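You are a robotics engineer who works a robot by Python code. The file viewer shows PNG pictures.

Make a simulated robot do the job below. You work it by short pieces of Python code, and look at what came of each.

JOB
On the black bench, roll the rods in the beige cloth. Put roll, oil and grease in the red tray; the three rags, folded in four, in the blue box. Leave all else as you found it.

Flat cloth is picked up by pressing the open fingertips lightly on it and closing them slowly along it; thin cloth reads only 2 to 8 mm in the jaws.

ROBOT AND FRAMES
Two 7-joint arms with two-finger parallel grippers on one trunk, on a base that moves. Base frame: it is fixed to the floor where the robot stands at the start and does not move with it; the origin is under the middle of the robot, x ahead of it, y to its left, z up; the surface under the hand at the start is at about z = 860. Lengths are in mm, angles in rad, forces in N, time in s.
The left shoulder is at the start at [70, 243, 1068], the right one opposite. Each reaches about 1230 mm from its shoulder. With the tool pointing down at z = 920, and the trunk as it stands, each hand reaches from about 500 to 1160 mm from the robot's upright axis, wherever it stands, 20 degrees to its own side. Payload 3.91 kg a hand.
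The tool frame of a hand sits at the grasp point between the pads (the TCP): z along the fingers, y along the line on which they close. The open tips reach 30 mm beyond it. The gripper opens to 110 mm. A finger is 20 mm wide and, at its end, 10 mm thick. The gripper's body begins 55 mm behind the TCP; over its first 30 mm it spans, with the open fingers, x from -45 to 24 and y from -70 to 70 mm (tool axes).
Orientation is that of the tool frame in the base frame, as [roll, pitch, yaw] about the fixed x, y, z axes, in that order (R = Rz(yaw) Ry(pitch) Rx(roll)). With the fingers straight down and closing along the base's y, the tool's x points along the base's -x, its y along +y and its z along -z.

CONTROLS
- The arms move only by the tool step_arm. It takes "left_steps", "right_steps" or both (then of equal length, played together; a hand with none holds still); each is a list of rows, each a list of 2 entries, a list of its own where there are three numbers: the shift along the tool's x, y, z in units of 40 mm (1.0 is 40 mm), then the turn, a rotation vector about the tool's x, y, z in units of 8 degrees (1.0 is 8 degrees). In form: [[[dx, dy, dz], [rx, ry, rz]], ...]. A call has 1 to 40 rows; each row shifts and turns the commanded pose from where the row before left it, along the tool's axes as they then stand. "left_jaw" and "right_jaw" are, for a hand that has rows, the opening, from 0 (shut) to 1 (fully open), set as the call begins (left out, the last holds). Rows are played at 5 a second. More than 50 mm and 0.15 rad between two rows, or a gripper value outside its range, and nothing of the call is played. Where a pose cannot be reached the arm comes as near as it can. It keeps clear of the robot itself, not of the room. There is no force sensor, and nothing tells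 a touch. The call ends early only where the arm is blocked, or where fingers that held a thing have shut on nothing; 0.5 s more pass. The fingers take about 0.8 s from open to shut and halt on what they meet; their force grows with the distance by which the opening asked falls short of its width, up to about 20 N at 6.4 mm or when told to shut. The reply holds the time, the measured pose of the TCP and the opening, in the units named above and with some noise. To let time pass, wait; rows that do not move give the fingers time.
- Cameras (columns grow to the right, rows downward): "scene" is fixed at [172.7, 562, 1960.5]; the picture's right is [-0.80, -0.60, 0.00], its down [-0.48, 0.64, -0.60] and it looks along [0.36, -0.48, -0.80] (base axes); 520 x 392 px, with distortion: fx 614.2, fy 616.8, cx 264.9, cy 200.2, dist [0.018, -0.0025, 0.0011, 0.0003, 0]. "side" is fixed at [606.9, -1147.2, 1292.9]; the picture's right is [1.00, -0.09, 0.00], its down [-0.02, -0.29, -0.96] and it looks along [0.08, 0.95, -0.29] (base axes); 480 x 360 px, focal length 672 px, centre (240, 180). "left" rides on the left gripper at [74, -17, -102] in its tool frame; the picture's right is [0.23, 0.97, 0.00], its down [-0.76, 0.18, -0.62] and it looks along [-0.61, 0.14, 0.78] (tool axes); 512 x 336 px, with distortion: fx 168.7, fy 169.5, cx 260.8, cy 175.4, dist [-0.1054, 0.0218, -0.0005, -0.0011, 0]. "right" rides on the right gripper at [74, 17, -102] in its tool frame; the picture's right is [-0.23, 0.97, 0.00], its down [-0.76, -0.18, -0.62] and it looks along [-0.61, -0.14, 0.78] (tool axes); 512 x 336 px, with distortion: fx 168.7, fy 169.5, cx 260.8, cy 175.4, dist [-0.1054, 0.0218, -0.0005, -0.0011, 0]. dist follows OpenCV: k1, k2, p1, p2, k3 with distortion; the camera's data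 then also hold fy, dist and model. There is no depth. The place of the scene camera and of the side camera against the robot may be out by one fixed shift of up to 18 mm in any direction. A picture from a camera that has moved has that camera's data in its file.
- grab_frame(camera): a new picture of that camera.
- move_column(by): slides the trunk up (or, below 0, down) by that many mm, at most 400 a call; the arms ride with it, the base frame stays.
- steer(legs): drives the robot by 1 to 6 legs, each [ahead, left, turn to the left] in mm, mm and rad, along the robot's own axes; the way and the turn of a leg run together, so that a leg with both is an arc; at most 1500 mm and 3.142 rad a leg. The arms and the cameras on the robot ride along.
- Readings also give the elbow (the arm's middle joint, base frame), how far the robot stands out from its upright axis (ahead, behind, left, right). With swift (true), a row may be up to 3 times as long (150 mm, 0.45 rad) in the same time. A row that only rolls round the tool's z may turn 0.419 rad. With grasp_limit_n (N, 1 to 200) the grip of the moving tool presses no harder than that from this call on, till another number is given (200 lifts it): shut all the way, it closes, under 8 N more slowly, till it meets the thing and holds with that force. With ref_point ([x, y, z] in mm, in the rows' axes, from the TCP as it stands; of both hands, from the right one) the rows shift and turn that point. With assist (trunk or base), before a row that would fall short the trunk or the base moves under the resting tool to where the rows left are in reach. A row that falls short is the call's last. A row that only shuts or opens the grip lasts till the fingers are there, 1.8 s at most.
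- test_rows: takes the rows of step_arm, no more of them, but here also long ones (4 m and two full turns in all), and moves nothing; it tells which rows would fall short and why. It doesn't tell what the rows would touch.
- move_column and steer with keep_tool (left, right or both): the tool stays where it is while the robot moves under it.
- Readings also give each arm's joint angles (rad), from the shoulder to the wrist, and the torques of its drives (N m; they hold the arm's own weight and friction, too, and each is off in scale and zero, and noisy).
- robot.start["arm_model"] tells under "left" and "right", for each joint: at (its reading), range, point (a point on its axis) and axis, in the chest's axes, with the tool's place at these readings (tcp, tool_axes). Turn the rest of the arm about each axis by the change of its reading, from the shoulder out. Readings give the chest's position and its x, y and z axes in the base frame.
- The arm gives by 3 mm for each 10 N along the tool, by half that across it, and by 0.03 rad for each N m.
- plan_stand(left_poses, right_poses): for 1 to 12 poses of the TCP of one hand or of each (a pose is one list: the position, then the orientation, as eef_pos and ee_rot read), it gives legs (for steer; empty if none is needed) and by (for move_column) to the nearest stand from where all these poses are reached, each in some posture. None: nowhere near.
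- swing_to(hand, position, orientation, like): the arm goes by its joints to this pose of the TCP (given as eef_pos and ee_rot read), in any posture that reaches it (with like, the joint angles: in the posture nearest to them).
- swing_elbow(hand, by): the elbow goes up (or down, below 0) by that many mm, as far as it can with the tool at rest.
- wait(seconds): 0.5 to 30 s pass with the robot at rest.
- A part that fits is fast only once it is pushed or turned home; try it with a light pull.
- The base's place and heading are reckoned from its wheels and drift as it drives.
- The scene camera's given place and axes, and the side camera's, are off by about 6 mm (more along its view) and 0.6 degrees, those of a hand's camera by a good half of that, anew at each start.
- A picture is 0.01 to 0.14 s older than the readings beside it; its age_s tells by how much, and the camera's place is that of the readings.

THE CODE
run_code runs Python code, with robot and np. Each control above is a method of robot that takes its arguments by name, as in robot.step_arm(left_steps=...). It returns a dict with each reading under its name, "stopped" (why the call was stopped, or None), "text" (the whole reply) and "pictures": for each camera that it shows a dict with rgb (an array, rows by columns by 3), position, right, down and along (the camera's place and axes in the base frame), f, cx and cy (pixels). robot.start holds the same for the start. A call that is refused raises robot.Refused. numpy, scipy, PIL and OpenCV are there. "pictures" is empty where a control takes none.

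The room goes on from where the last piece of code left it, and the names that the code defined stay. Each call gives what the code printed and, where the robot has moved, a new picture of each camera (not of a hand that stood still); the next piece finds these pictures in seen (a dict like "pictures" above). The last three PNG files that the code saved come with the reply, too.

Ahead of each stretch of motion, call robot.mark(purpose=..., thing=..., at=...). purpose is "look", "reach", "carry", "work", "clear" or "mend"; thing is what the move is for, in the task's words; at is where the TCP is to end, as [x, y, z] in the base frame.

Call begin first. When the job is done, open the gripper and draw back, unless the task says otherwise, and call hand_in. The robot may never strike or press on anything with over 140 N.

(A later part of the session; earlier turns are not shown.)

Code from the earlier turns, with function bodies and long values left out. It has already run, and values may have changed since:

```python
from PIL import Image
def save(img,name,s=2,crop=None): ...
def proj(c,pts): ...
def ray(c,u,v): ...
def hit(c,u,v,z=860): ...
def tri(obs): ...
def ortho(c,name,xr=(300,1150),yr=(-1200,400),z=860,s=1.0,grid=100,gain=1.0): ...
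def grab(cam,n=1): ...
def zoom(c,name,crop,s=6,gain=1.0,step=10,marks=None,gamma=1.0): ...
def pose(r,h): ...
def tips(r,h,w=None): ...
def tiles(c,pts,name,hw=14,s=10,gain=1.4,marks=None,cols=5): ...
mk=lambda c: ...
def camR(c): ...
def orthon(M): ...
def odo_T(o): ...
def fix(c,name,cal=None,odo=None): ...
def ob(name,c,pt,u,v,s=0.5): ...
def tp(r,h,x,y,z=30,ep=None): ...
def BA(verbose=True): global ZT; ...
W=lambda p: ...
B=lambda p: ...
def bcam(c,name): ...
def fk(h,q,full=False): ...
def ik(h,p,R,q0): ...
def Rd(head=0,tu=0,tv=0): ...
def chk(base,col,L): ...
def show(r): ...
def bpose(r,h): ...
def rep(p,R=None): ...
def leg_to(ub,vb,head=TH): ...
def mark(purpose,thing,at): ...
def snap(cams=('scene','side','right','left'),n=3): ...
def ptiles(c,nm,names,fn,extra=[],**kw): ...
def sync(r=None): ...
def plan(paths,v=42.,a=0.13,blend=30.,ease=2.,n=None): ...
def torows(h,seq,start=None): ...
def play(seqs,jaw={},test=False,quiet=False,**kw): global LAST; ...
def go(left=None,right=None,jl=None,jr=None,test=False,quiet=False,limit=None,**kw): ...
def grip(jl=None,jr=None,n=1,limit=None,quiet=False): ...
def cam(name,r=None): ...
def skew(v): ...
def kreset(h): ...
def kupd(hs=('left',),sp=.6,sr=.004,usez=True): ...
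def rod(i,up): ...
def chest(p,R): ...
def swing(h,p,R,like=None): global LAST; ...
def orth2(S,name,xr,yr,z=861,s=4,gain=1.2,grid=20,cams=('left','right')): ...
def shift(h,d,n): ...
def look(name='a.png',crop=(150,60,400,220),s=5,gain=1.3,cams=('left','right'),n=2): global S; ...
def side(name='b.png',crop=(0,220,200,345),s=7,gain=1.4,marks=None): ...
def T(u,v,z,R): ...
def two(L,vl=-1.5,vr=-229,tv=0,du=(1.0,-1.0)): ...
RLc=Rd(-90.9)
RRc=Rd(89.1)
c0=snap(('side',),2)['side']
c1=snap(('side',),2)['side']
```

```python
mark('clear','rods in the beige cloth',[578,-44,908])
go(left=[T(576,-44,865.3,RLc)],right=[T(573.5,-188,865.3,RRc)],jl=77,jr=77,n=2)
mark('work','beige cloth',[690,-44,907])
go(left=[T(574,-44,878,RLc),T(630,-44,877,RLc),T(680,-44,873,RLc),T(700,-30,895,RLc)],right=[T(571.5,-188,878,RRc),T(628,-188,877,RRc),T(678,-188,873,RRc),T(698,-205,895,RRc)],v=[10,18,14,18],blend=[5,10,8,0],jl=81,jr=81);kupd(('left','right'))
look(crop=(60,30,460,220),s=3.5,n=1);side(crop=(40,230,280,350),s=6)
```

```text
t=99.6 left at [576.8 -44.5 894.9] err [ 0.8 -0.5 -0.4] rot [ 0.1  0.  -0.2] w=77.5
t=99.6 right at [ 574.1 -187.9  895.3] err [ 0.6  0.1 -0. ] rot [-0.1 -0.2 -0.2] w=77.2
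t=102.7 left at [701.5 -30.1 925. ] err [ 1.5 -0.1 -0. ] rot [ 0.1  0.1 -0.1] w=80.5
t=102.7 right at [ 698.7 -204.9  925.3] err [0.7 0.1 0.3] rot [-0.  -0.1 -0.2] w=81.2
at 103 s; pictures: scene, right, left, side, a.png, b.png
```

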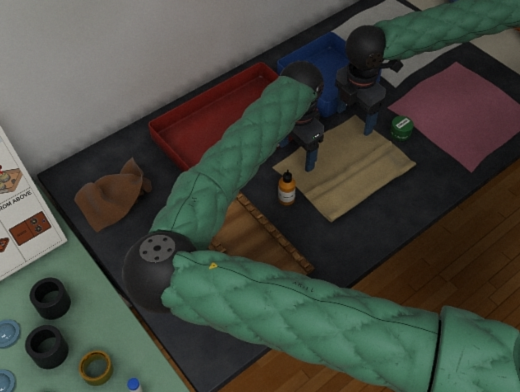

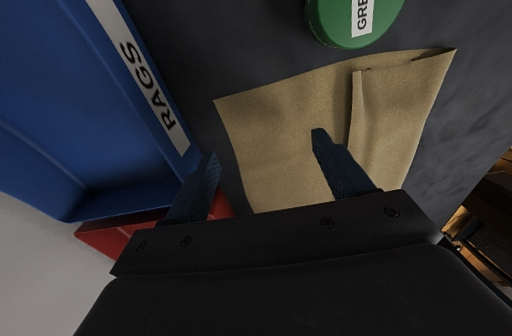

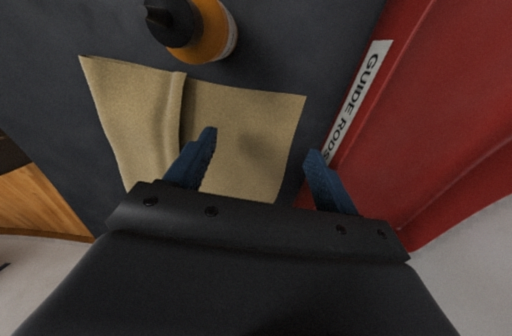

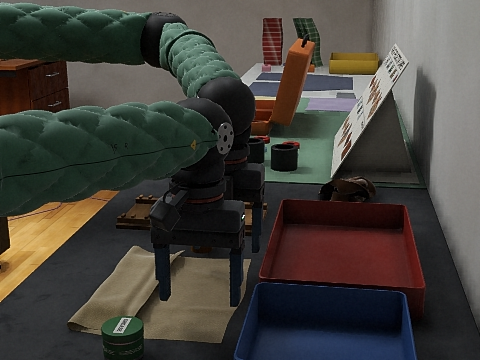

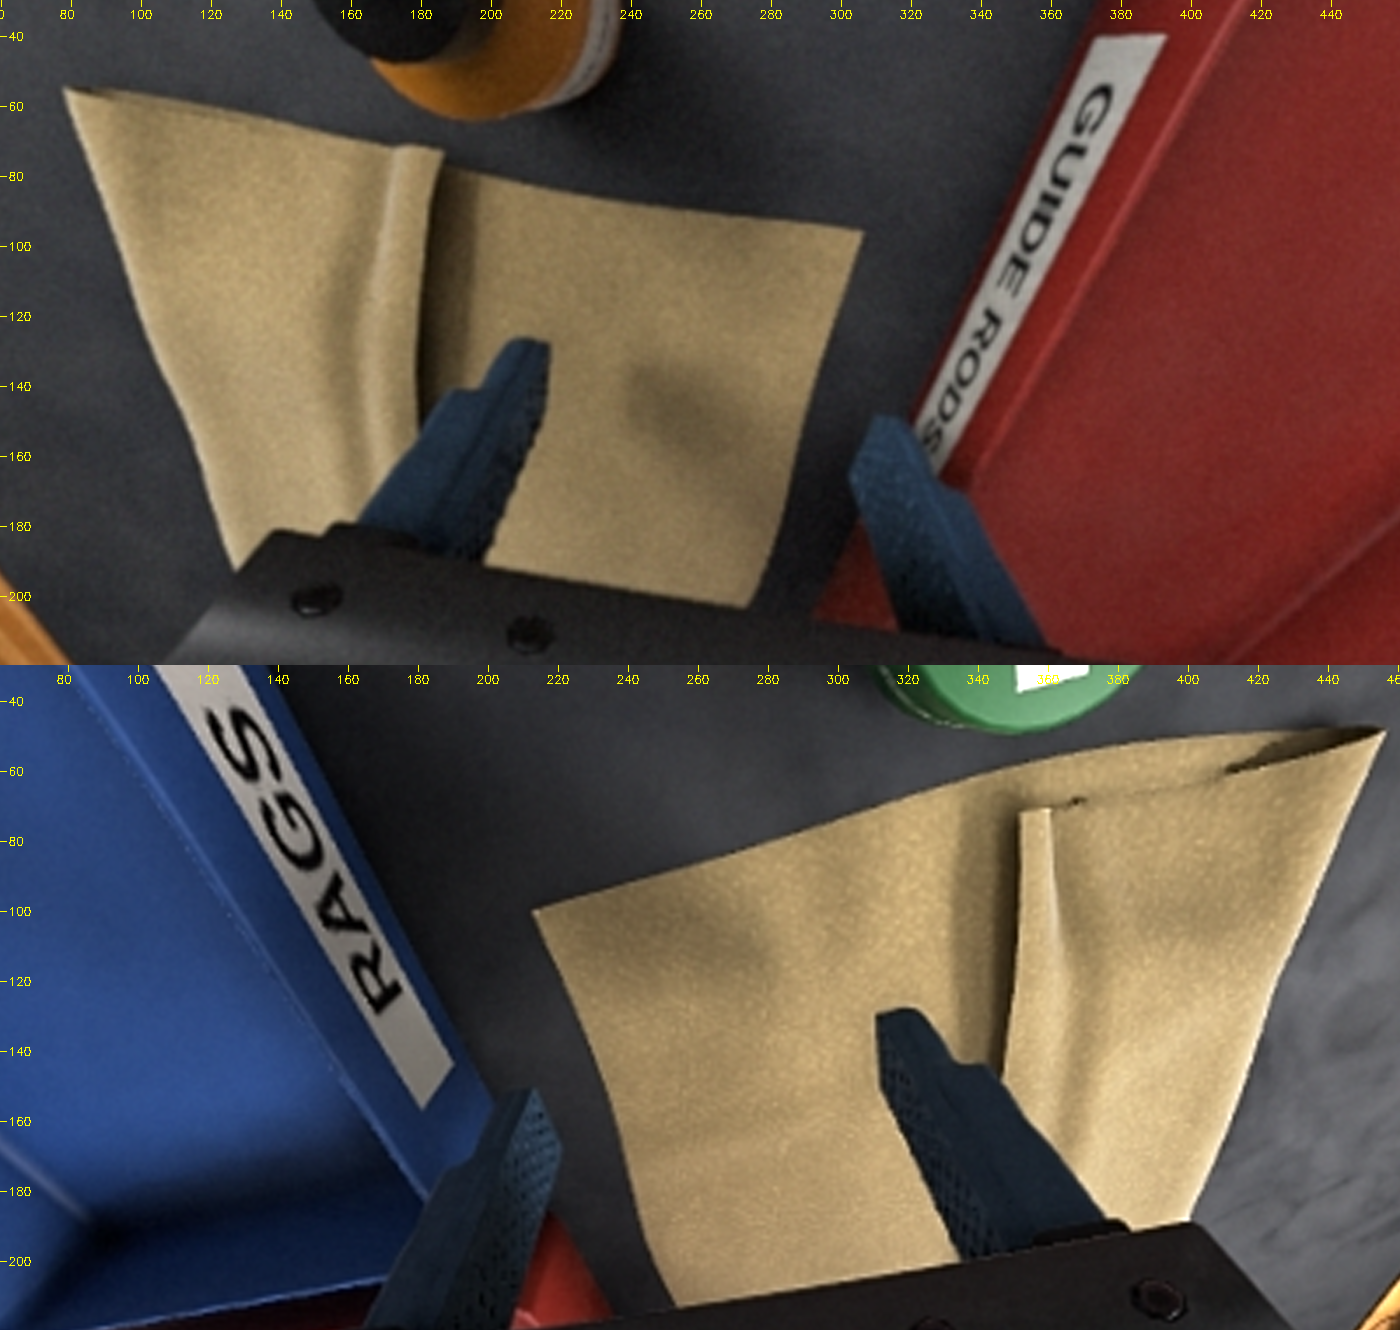

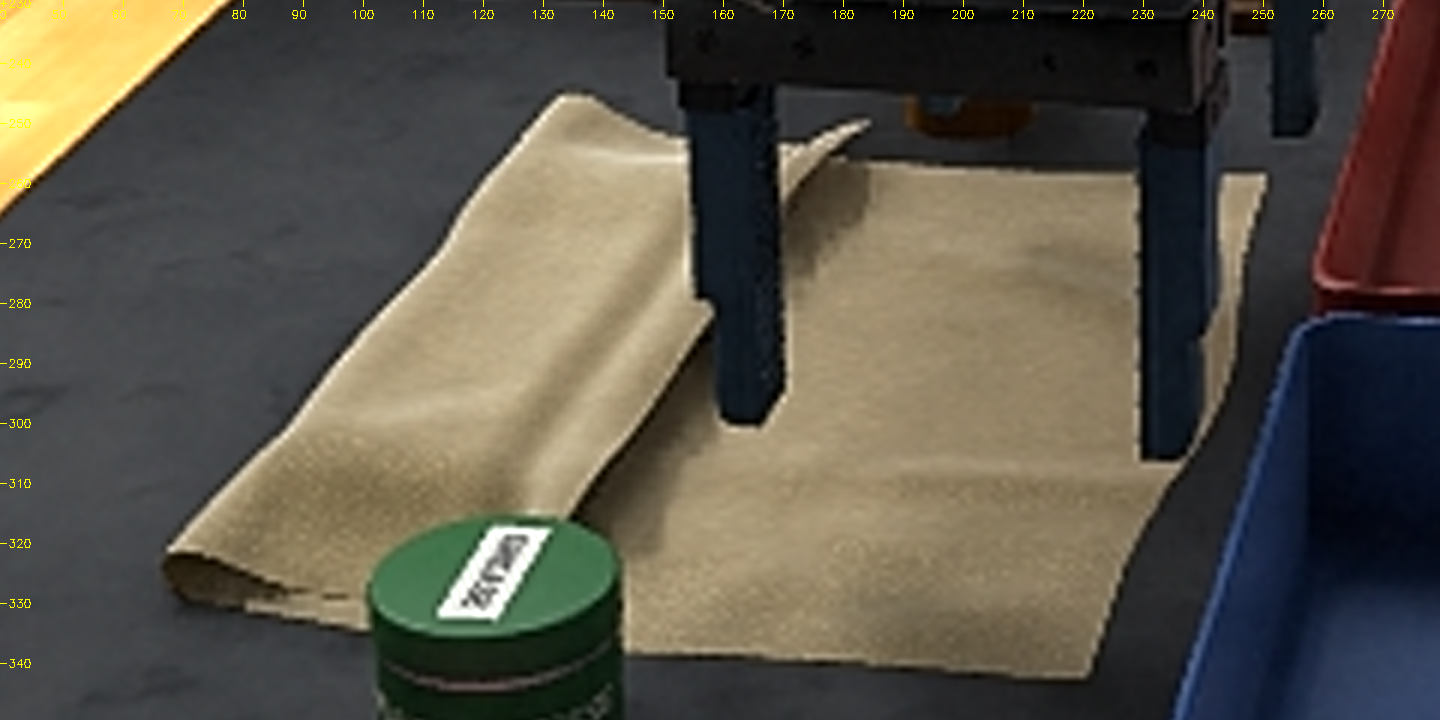

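```python
S=snap(n=2);C={k:bcam(S[k],k) for k in S}
print('flap corner L',tri([(C['left'],186.5,72.5),(C['side'],184.5,249.5)]))
print('far corners',hit(C['left'],306.5,95.5,861),hit(C['right'],212.7,99.5,861))
print('far edge',[hit(C['left'],*p,861).round(1) for p in[(295,130),(288,160),(275,202)]],[hit(C['right'],*p,861).round(1) for p in[(226,130),(237,160),(253,210)]])
print('rear',[hit(C['left'],*p,868).round(1) for p in[(79,57),(101,120),(126,190)]],[hit(C['right'],*p,868).round(1) for p in[(456,50),(425,120),(402,186)]])
a=ortho(C['scene'],None,xr=(500,780),yr=(-330,90),z=872,s=3,gain=1.5,grid=20);Image.fromarray(a).save('a.png')
orth2(S,'b.png',(510,760),(-290,60),z=874,s=3)
```

```text
flap corner L (array([625.51,  12.82, 869.79]), [1.030437858199851, 1.0304378581998757])
far corners [733.73  14.75 861.  ] [ 735.42 -248.25  861.  ]
far edge [array([734.3, -20.6, 861. ]), array([738.5, -58. , 861. ]), array([ 742.5, -130.7,  861. ])] [array([ 734.3, -216.9,  861. ]), array([ 735.4, -179.7,  861. ]), array([741.6, -91.3, 861. ])]
rear [array([533.8,   9. , 868. ]), array([533.1, -46.6, 868. ]), array([ 532.4, -148.6,  868. ])] [array([ 530.3, -241.8,  868. ]), array([ 534.9, -184.7,  868. ]), array([534.8, -92.5, 868. ])]
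at 103 s; pictures: a.png, b.png
```

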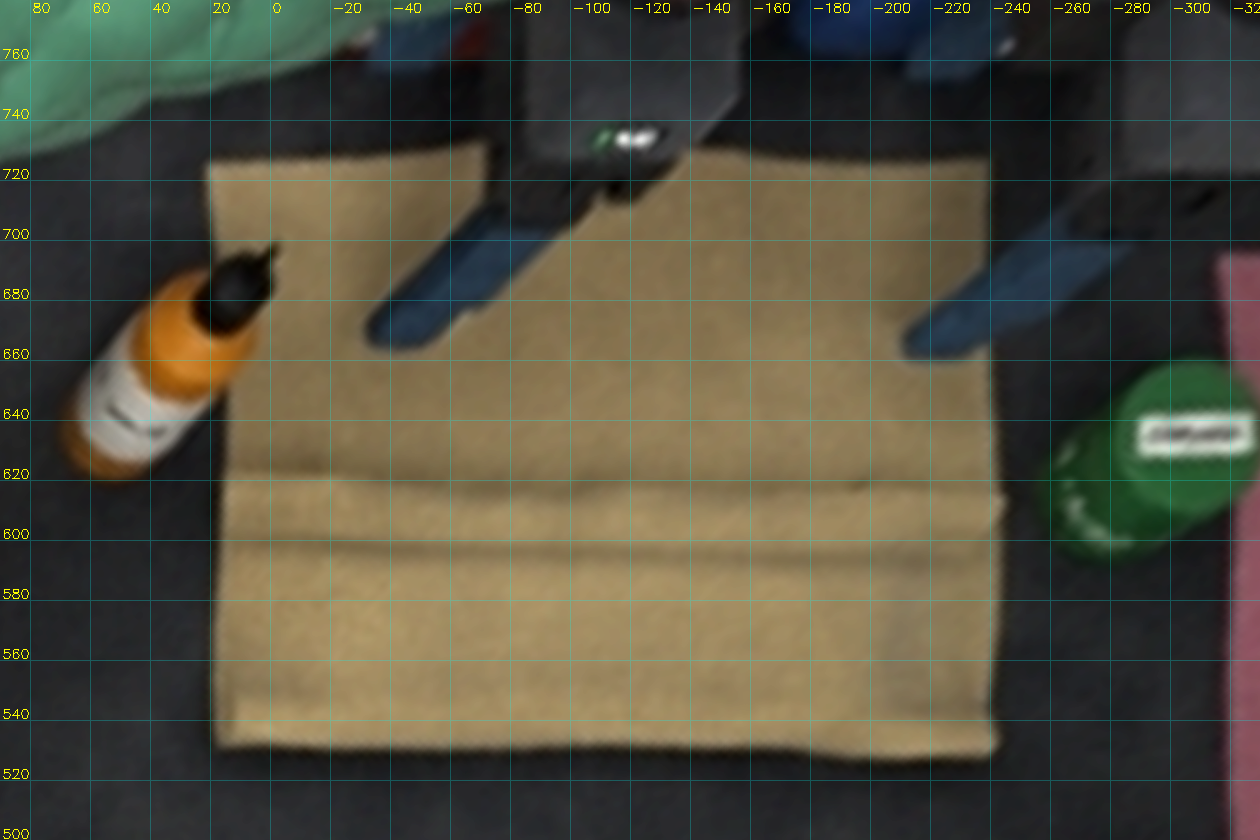

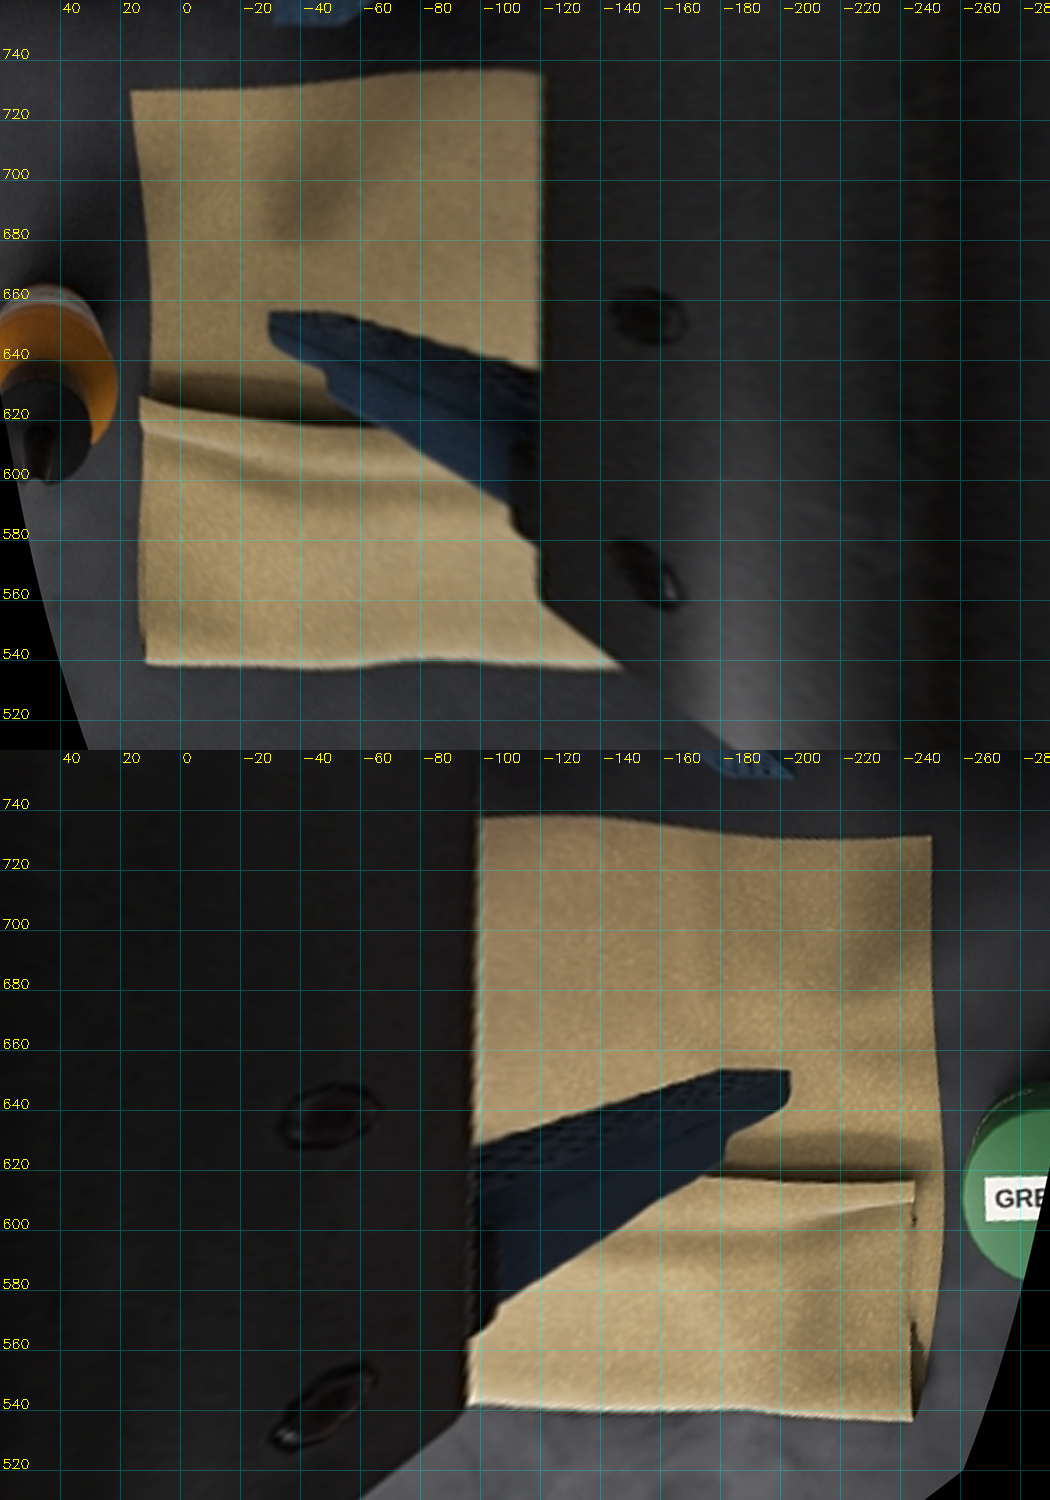

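```python
mark('reach','beige cloth',[724,-20,890])
R1,R2=Rd(-90,2),Rd(90,2)
go(left=[T(723.5,-20,875,R1),T(723.5,-20,859.2,R1)],right=[T(723.5,-212,875,R2),T(723.5,-212,859.4,R2)],jl=24,jr=24,v=[14,6],blend=6)
look('b.png',n=1)
mark('work','beige cloth',[713,-20,890])
play({h:shift(h,[-10.5,0,0.3],8) for h in('left','right')},{'left':0,'right':0},grasp_limit_n=7)
grip(jl=0,jr=0,limit=200)
look(n=1)
```

```text
t=104.3 left at [725.5 -20.  890.5] err [0.9 0.  1.3] rot [ 0.  -0.1  0.1] w=23.8
t=104.3 right at [ 724.7 -212.3  891.2] err [ 0.1 -0.3  1.8] rot [-0.1 -0.2 -0.2] w=23.5
t=106.6 left at [715.8 -19.9 890.8] err [1.7 0.1 1.3] rot [-0. -0. -0.] w=2.2
t=106.6 right at [ 715.2 -212.1  891.4] err [ 1.1 -0.1  1.7] rot [ 0.1 -0.2  0.1] w=2.2
t=107.2 left at [715.8 -19.9 890.8] err [1.7 0.1 1.3] rot [-0. -0. -0.] w=2.2
t=107.2 right at [ 715.2 -212.1  891.4] err [ 1.1 -0.1  1.7] rot [ 0.1 -0.3  0.2] w=2.0
at 107 s; pictures: scene, right, left, side, b.png, a.png
```

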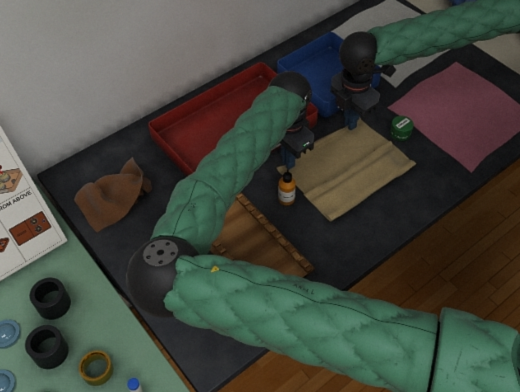

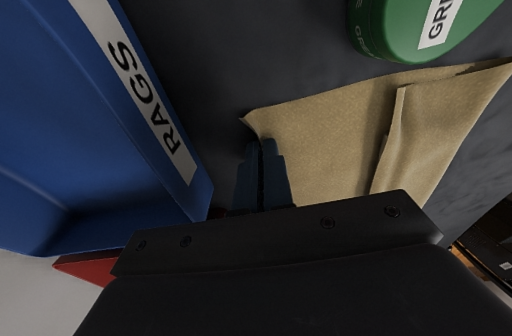

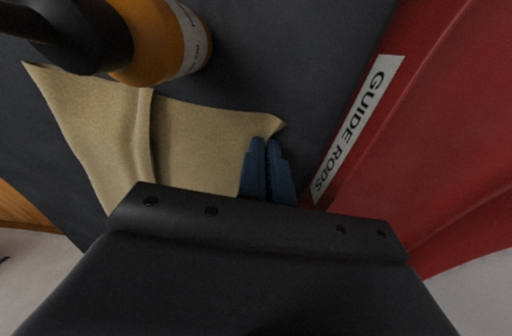

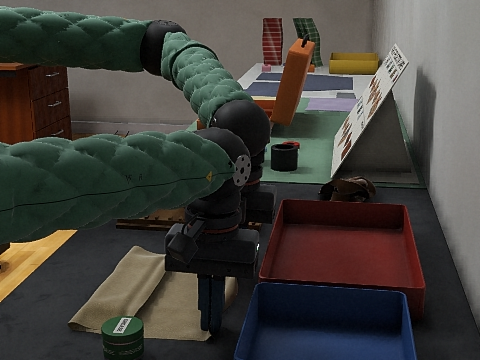

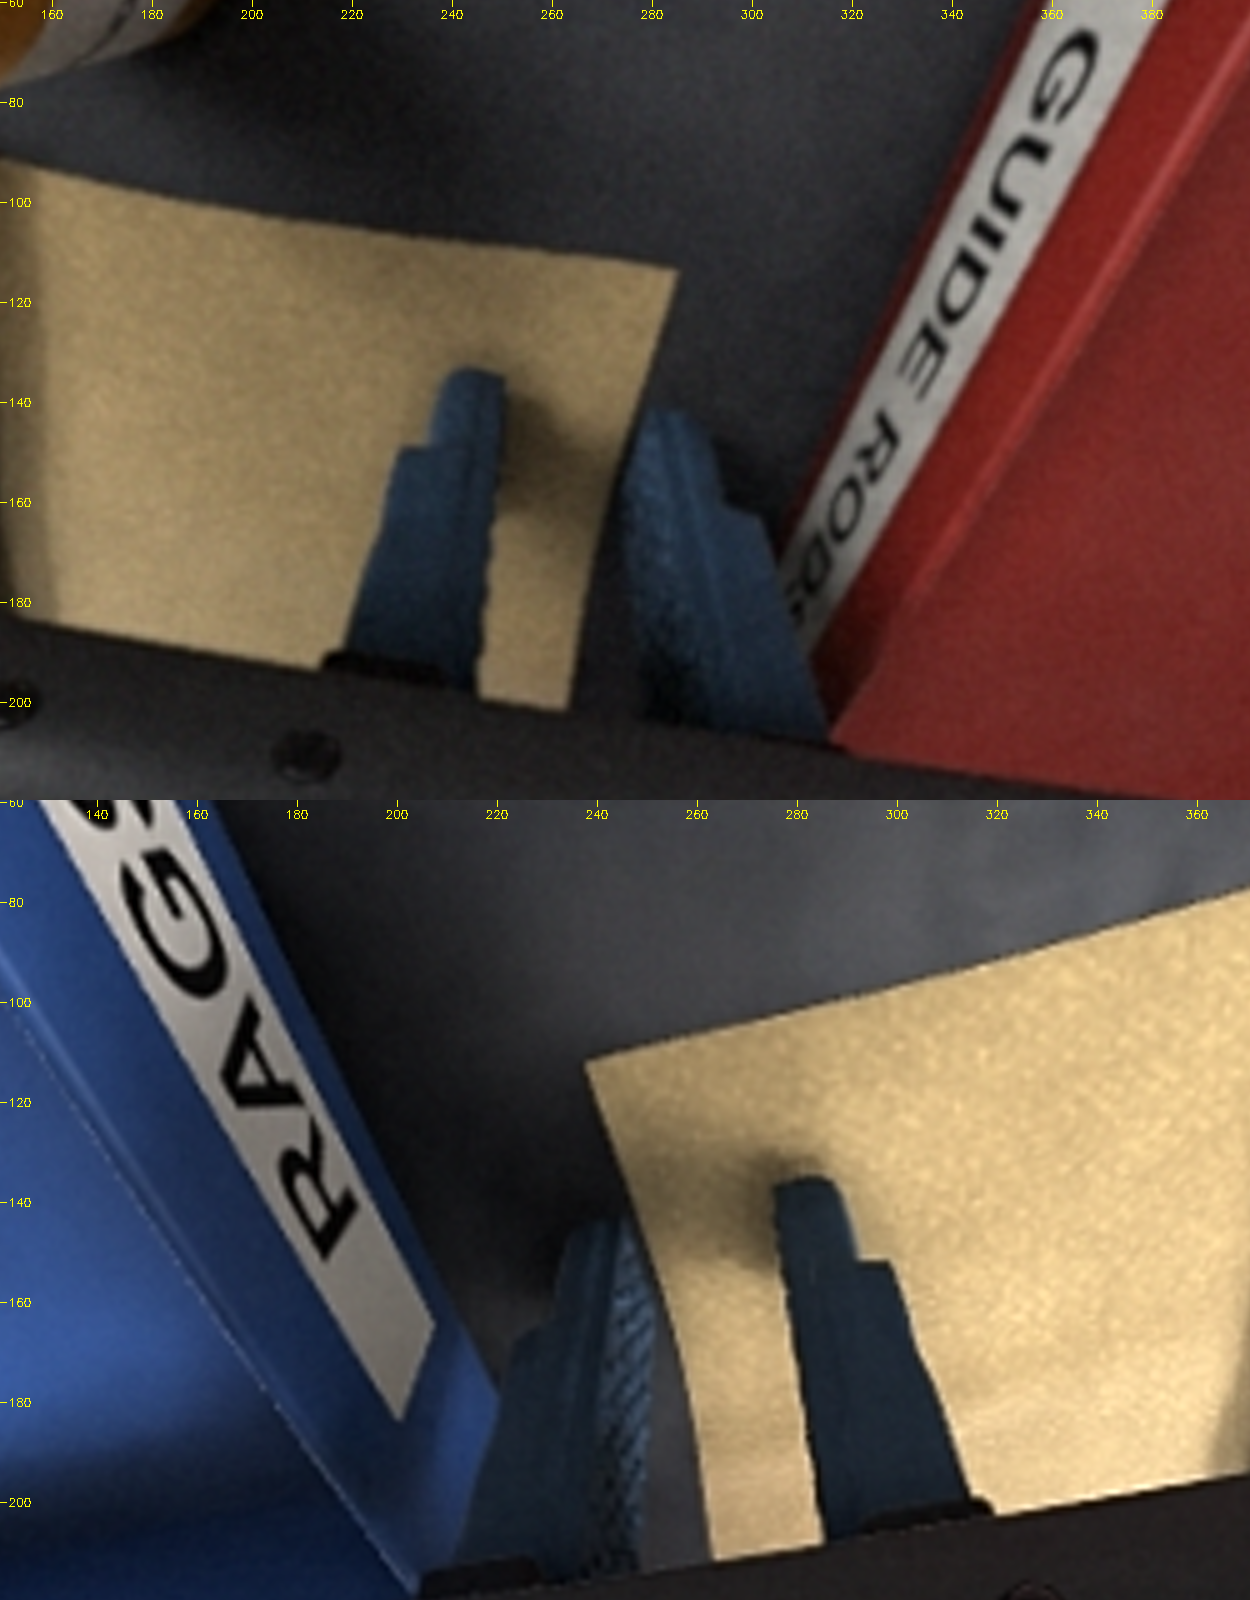

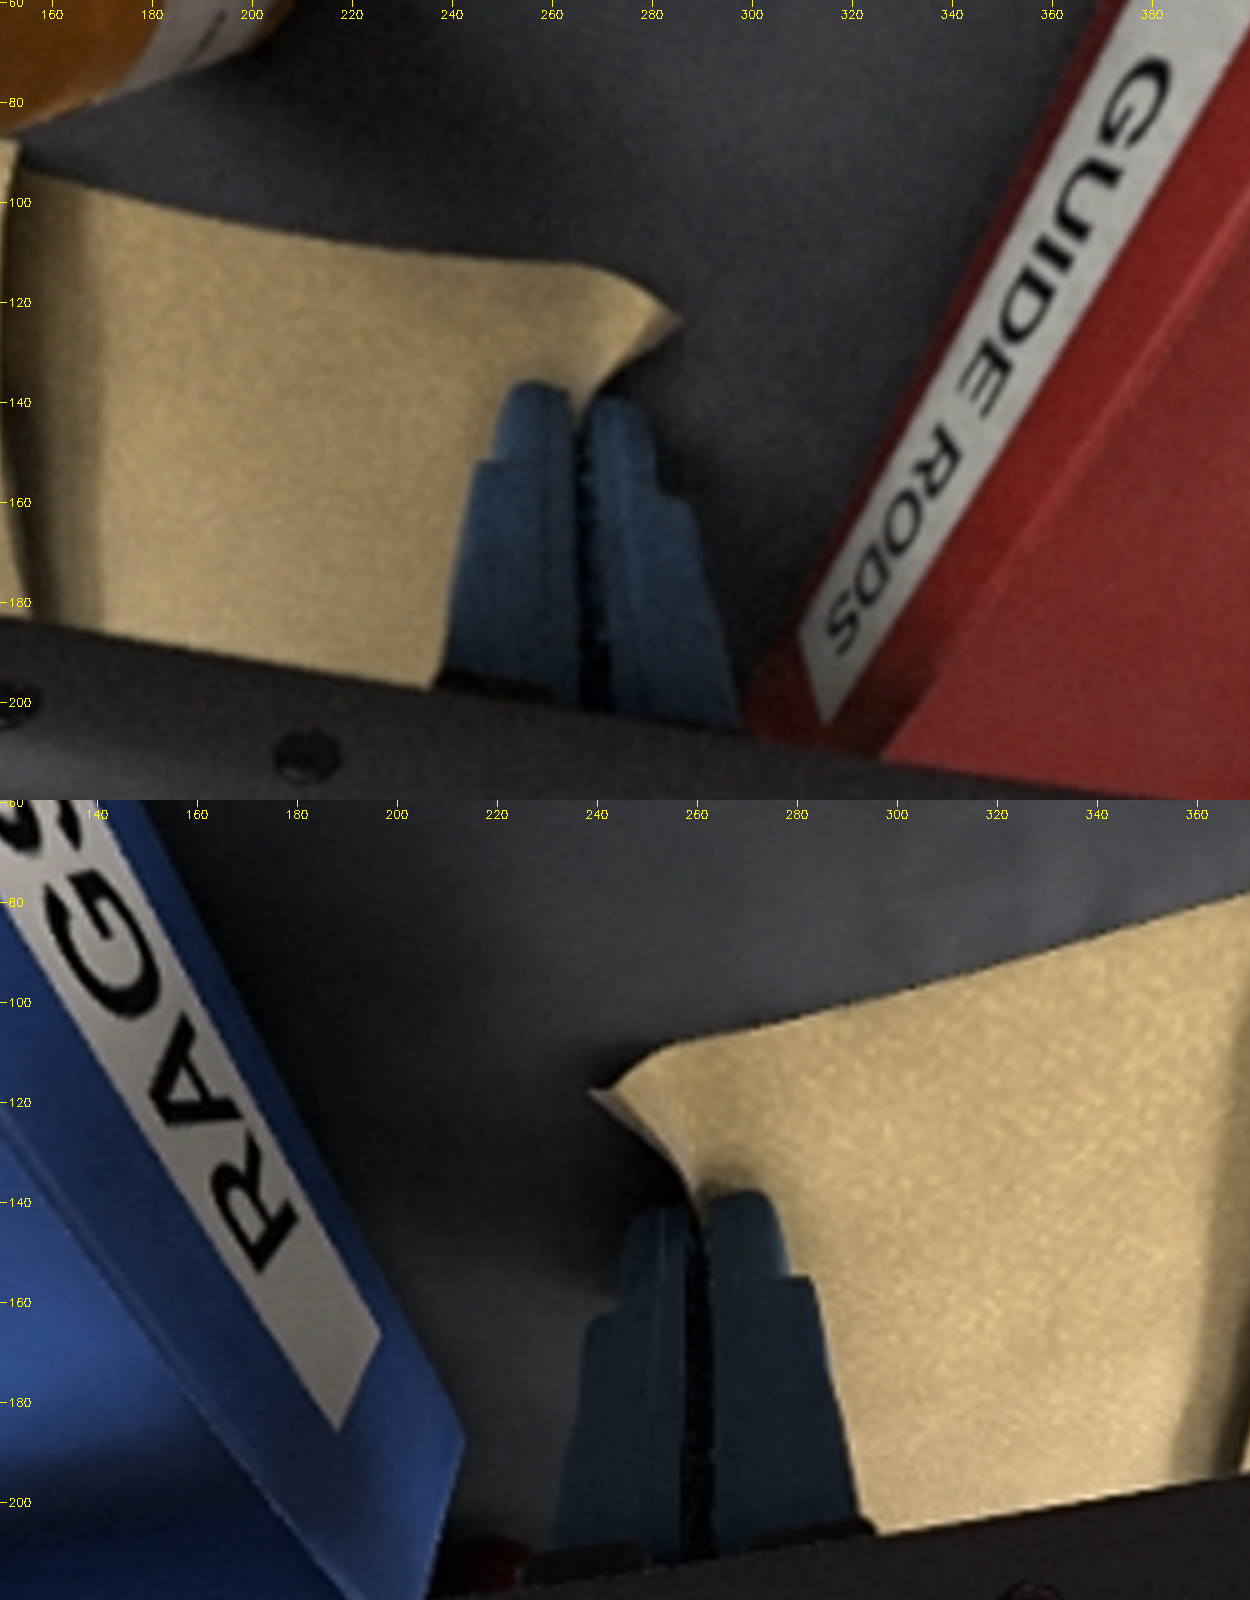

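```python
mark('work','beige cloth',[507,-20,894])
go(**two([(708,885,0),(675,925,-5),(620,945,-12),(560,925,-20),(530,893,-25)],vl=-20,vr=-212,du=(0,0)),v=22,a=0.08,blend=25)
look(crop=(100,30,460,220),s=4,n=1);side(crop=(20,230,220,350),s=7)
```

```text
t=110.5 left at [518.2 -20.1 920.5] err [ 0.8 -0.1  0.3] rot [0.1 0.2 0.2] w=2.2
t=110.5 right at [ 517.8 -211.5  920.1] err [ 0.5  0.5 -0.1] rot [-0.  -0.1 -0.2] w=2.0
at 111 s; pictures: scene, right, left, side, a.png, b.png
```

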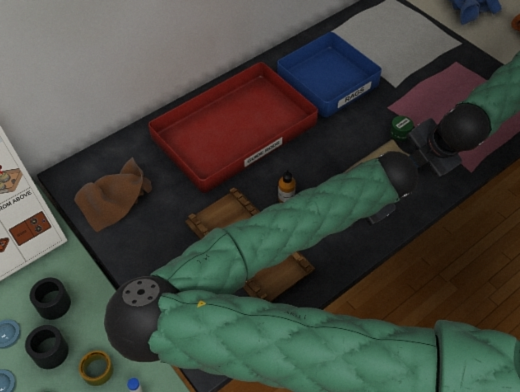

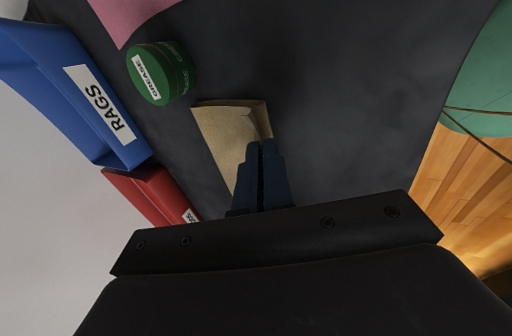

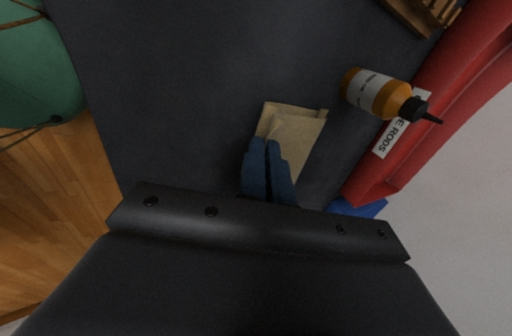

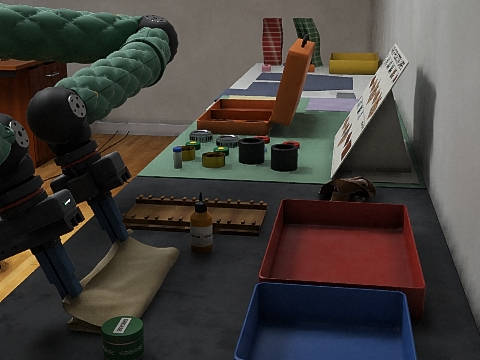

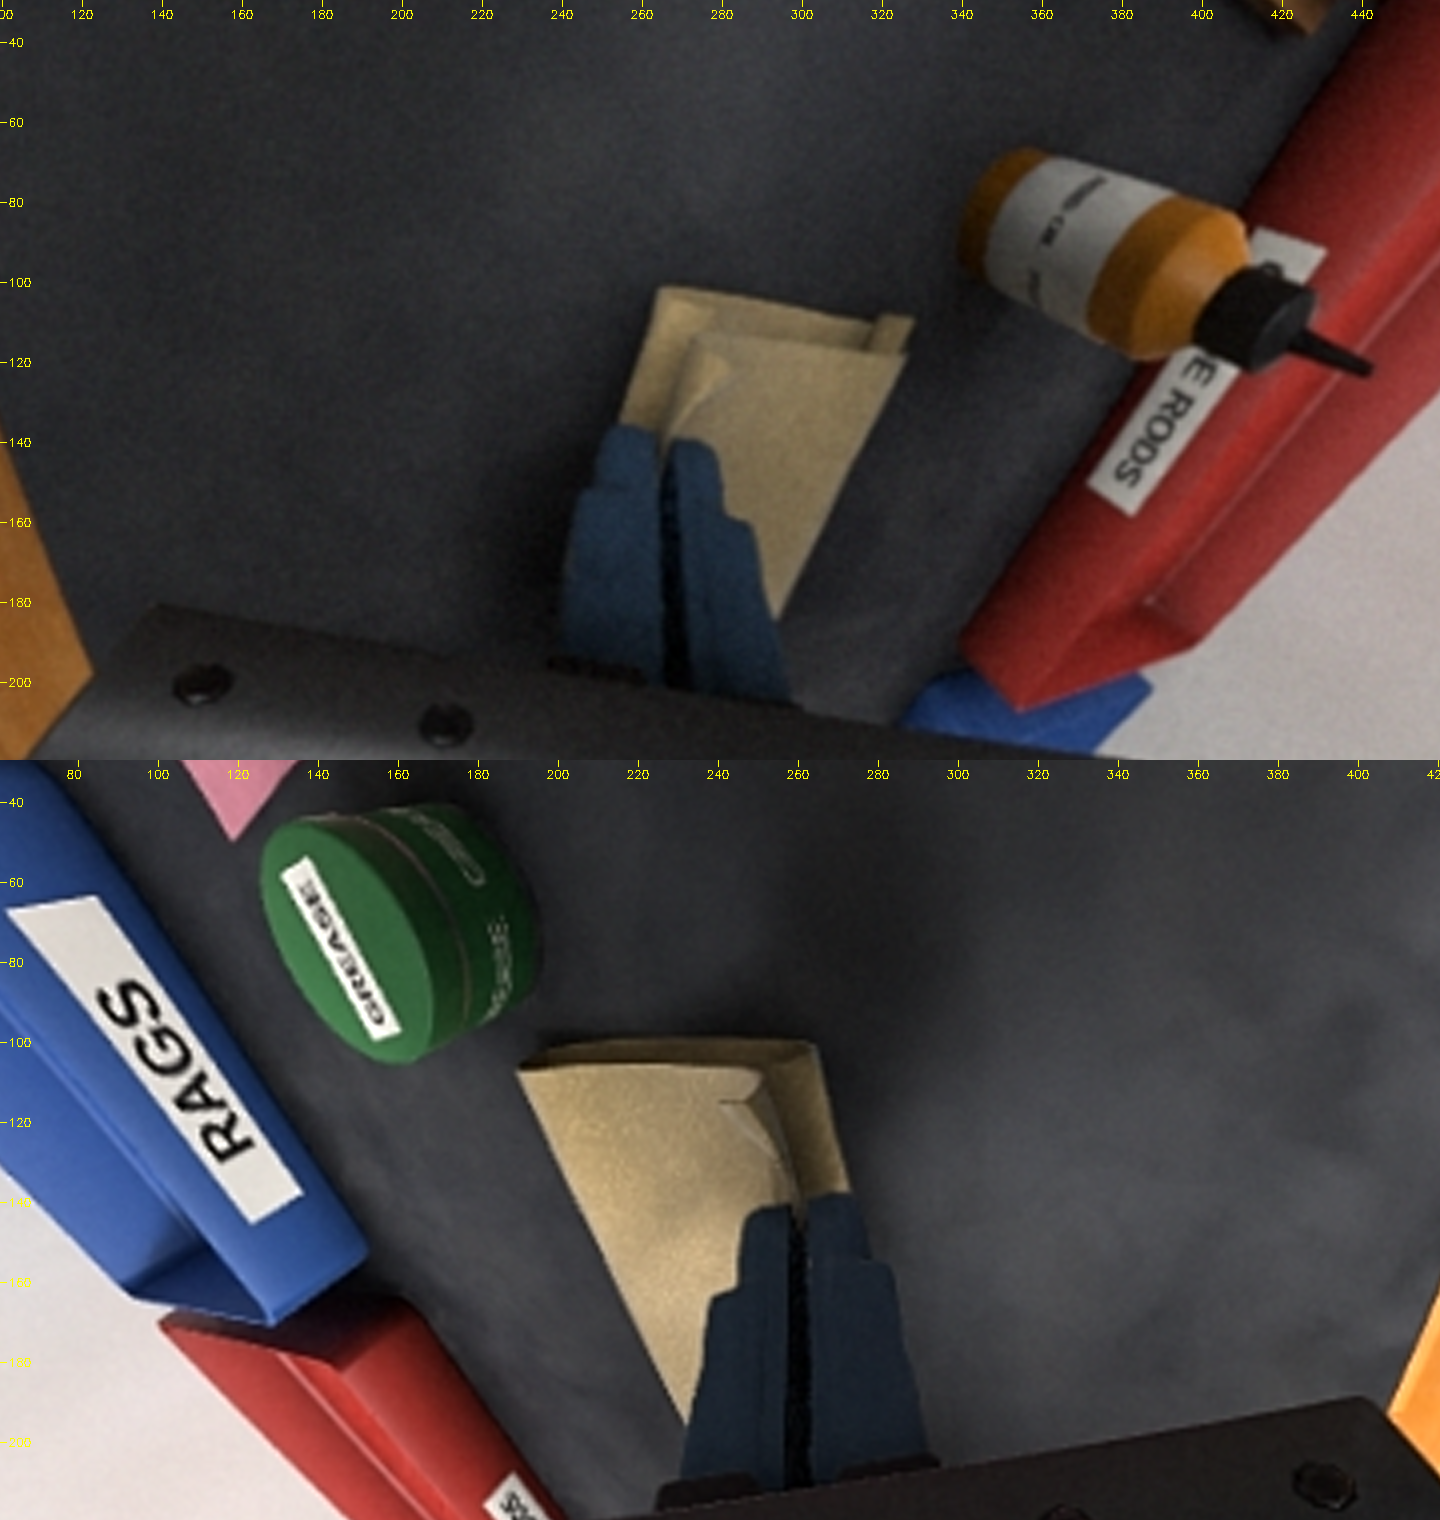

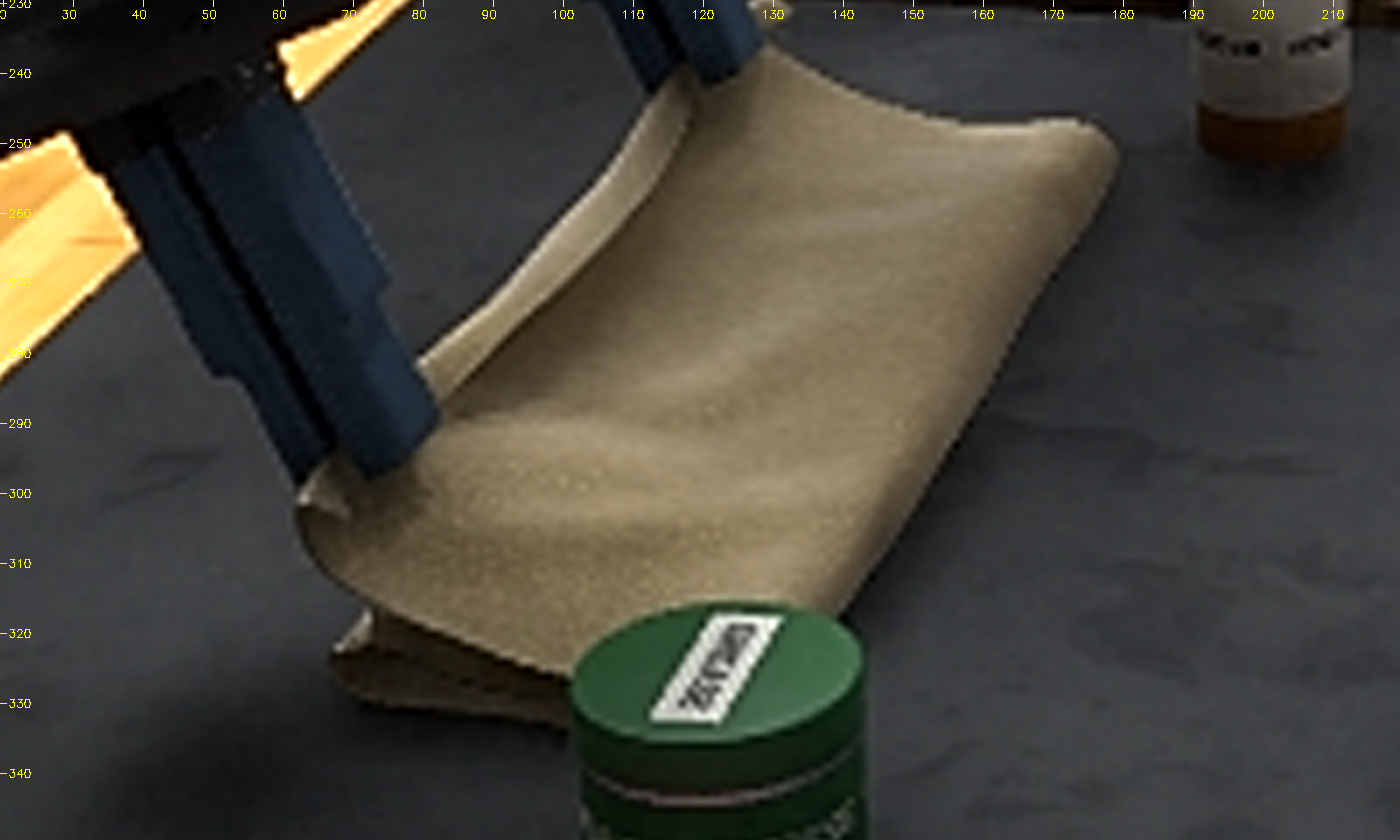

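```python
go(**two([(518,880,-25),(515,868.5,-25)],vl=-20,vr=-212,du=(0,0)),v=8,blend=6)
look(crop=(100,30,460,220),s=4,n=1);side(crop=(20,230,220,350),s=7)
C={k:bcam(S[k],k) for k in S}
orth2(S,'c.png',(470,660),(-290,60),z=868,s=3)
```

```text
t=112.2 left at [503.2 -20.  895.8] err [0.8 0.  0.1] rot [-0.   0.2  0.2] w=2.2
t=112.2 right at [ 503.1 -211.9  895.4] err [ 0.8  0.1 -0.3] rot [-0.  -0.1 -0.2] w=2.0
at 112 s; pictures: scene, right, left, side, a.png, b.png, c.png
```

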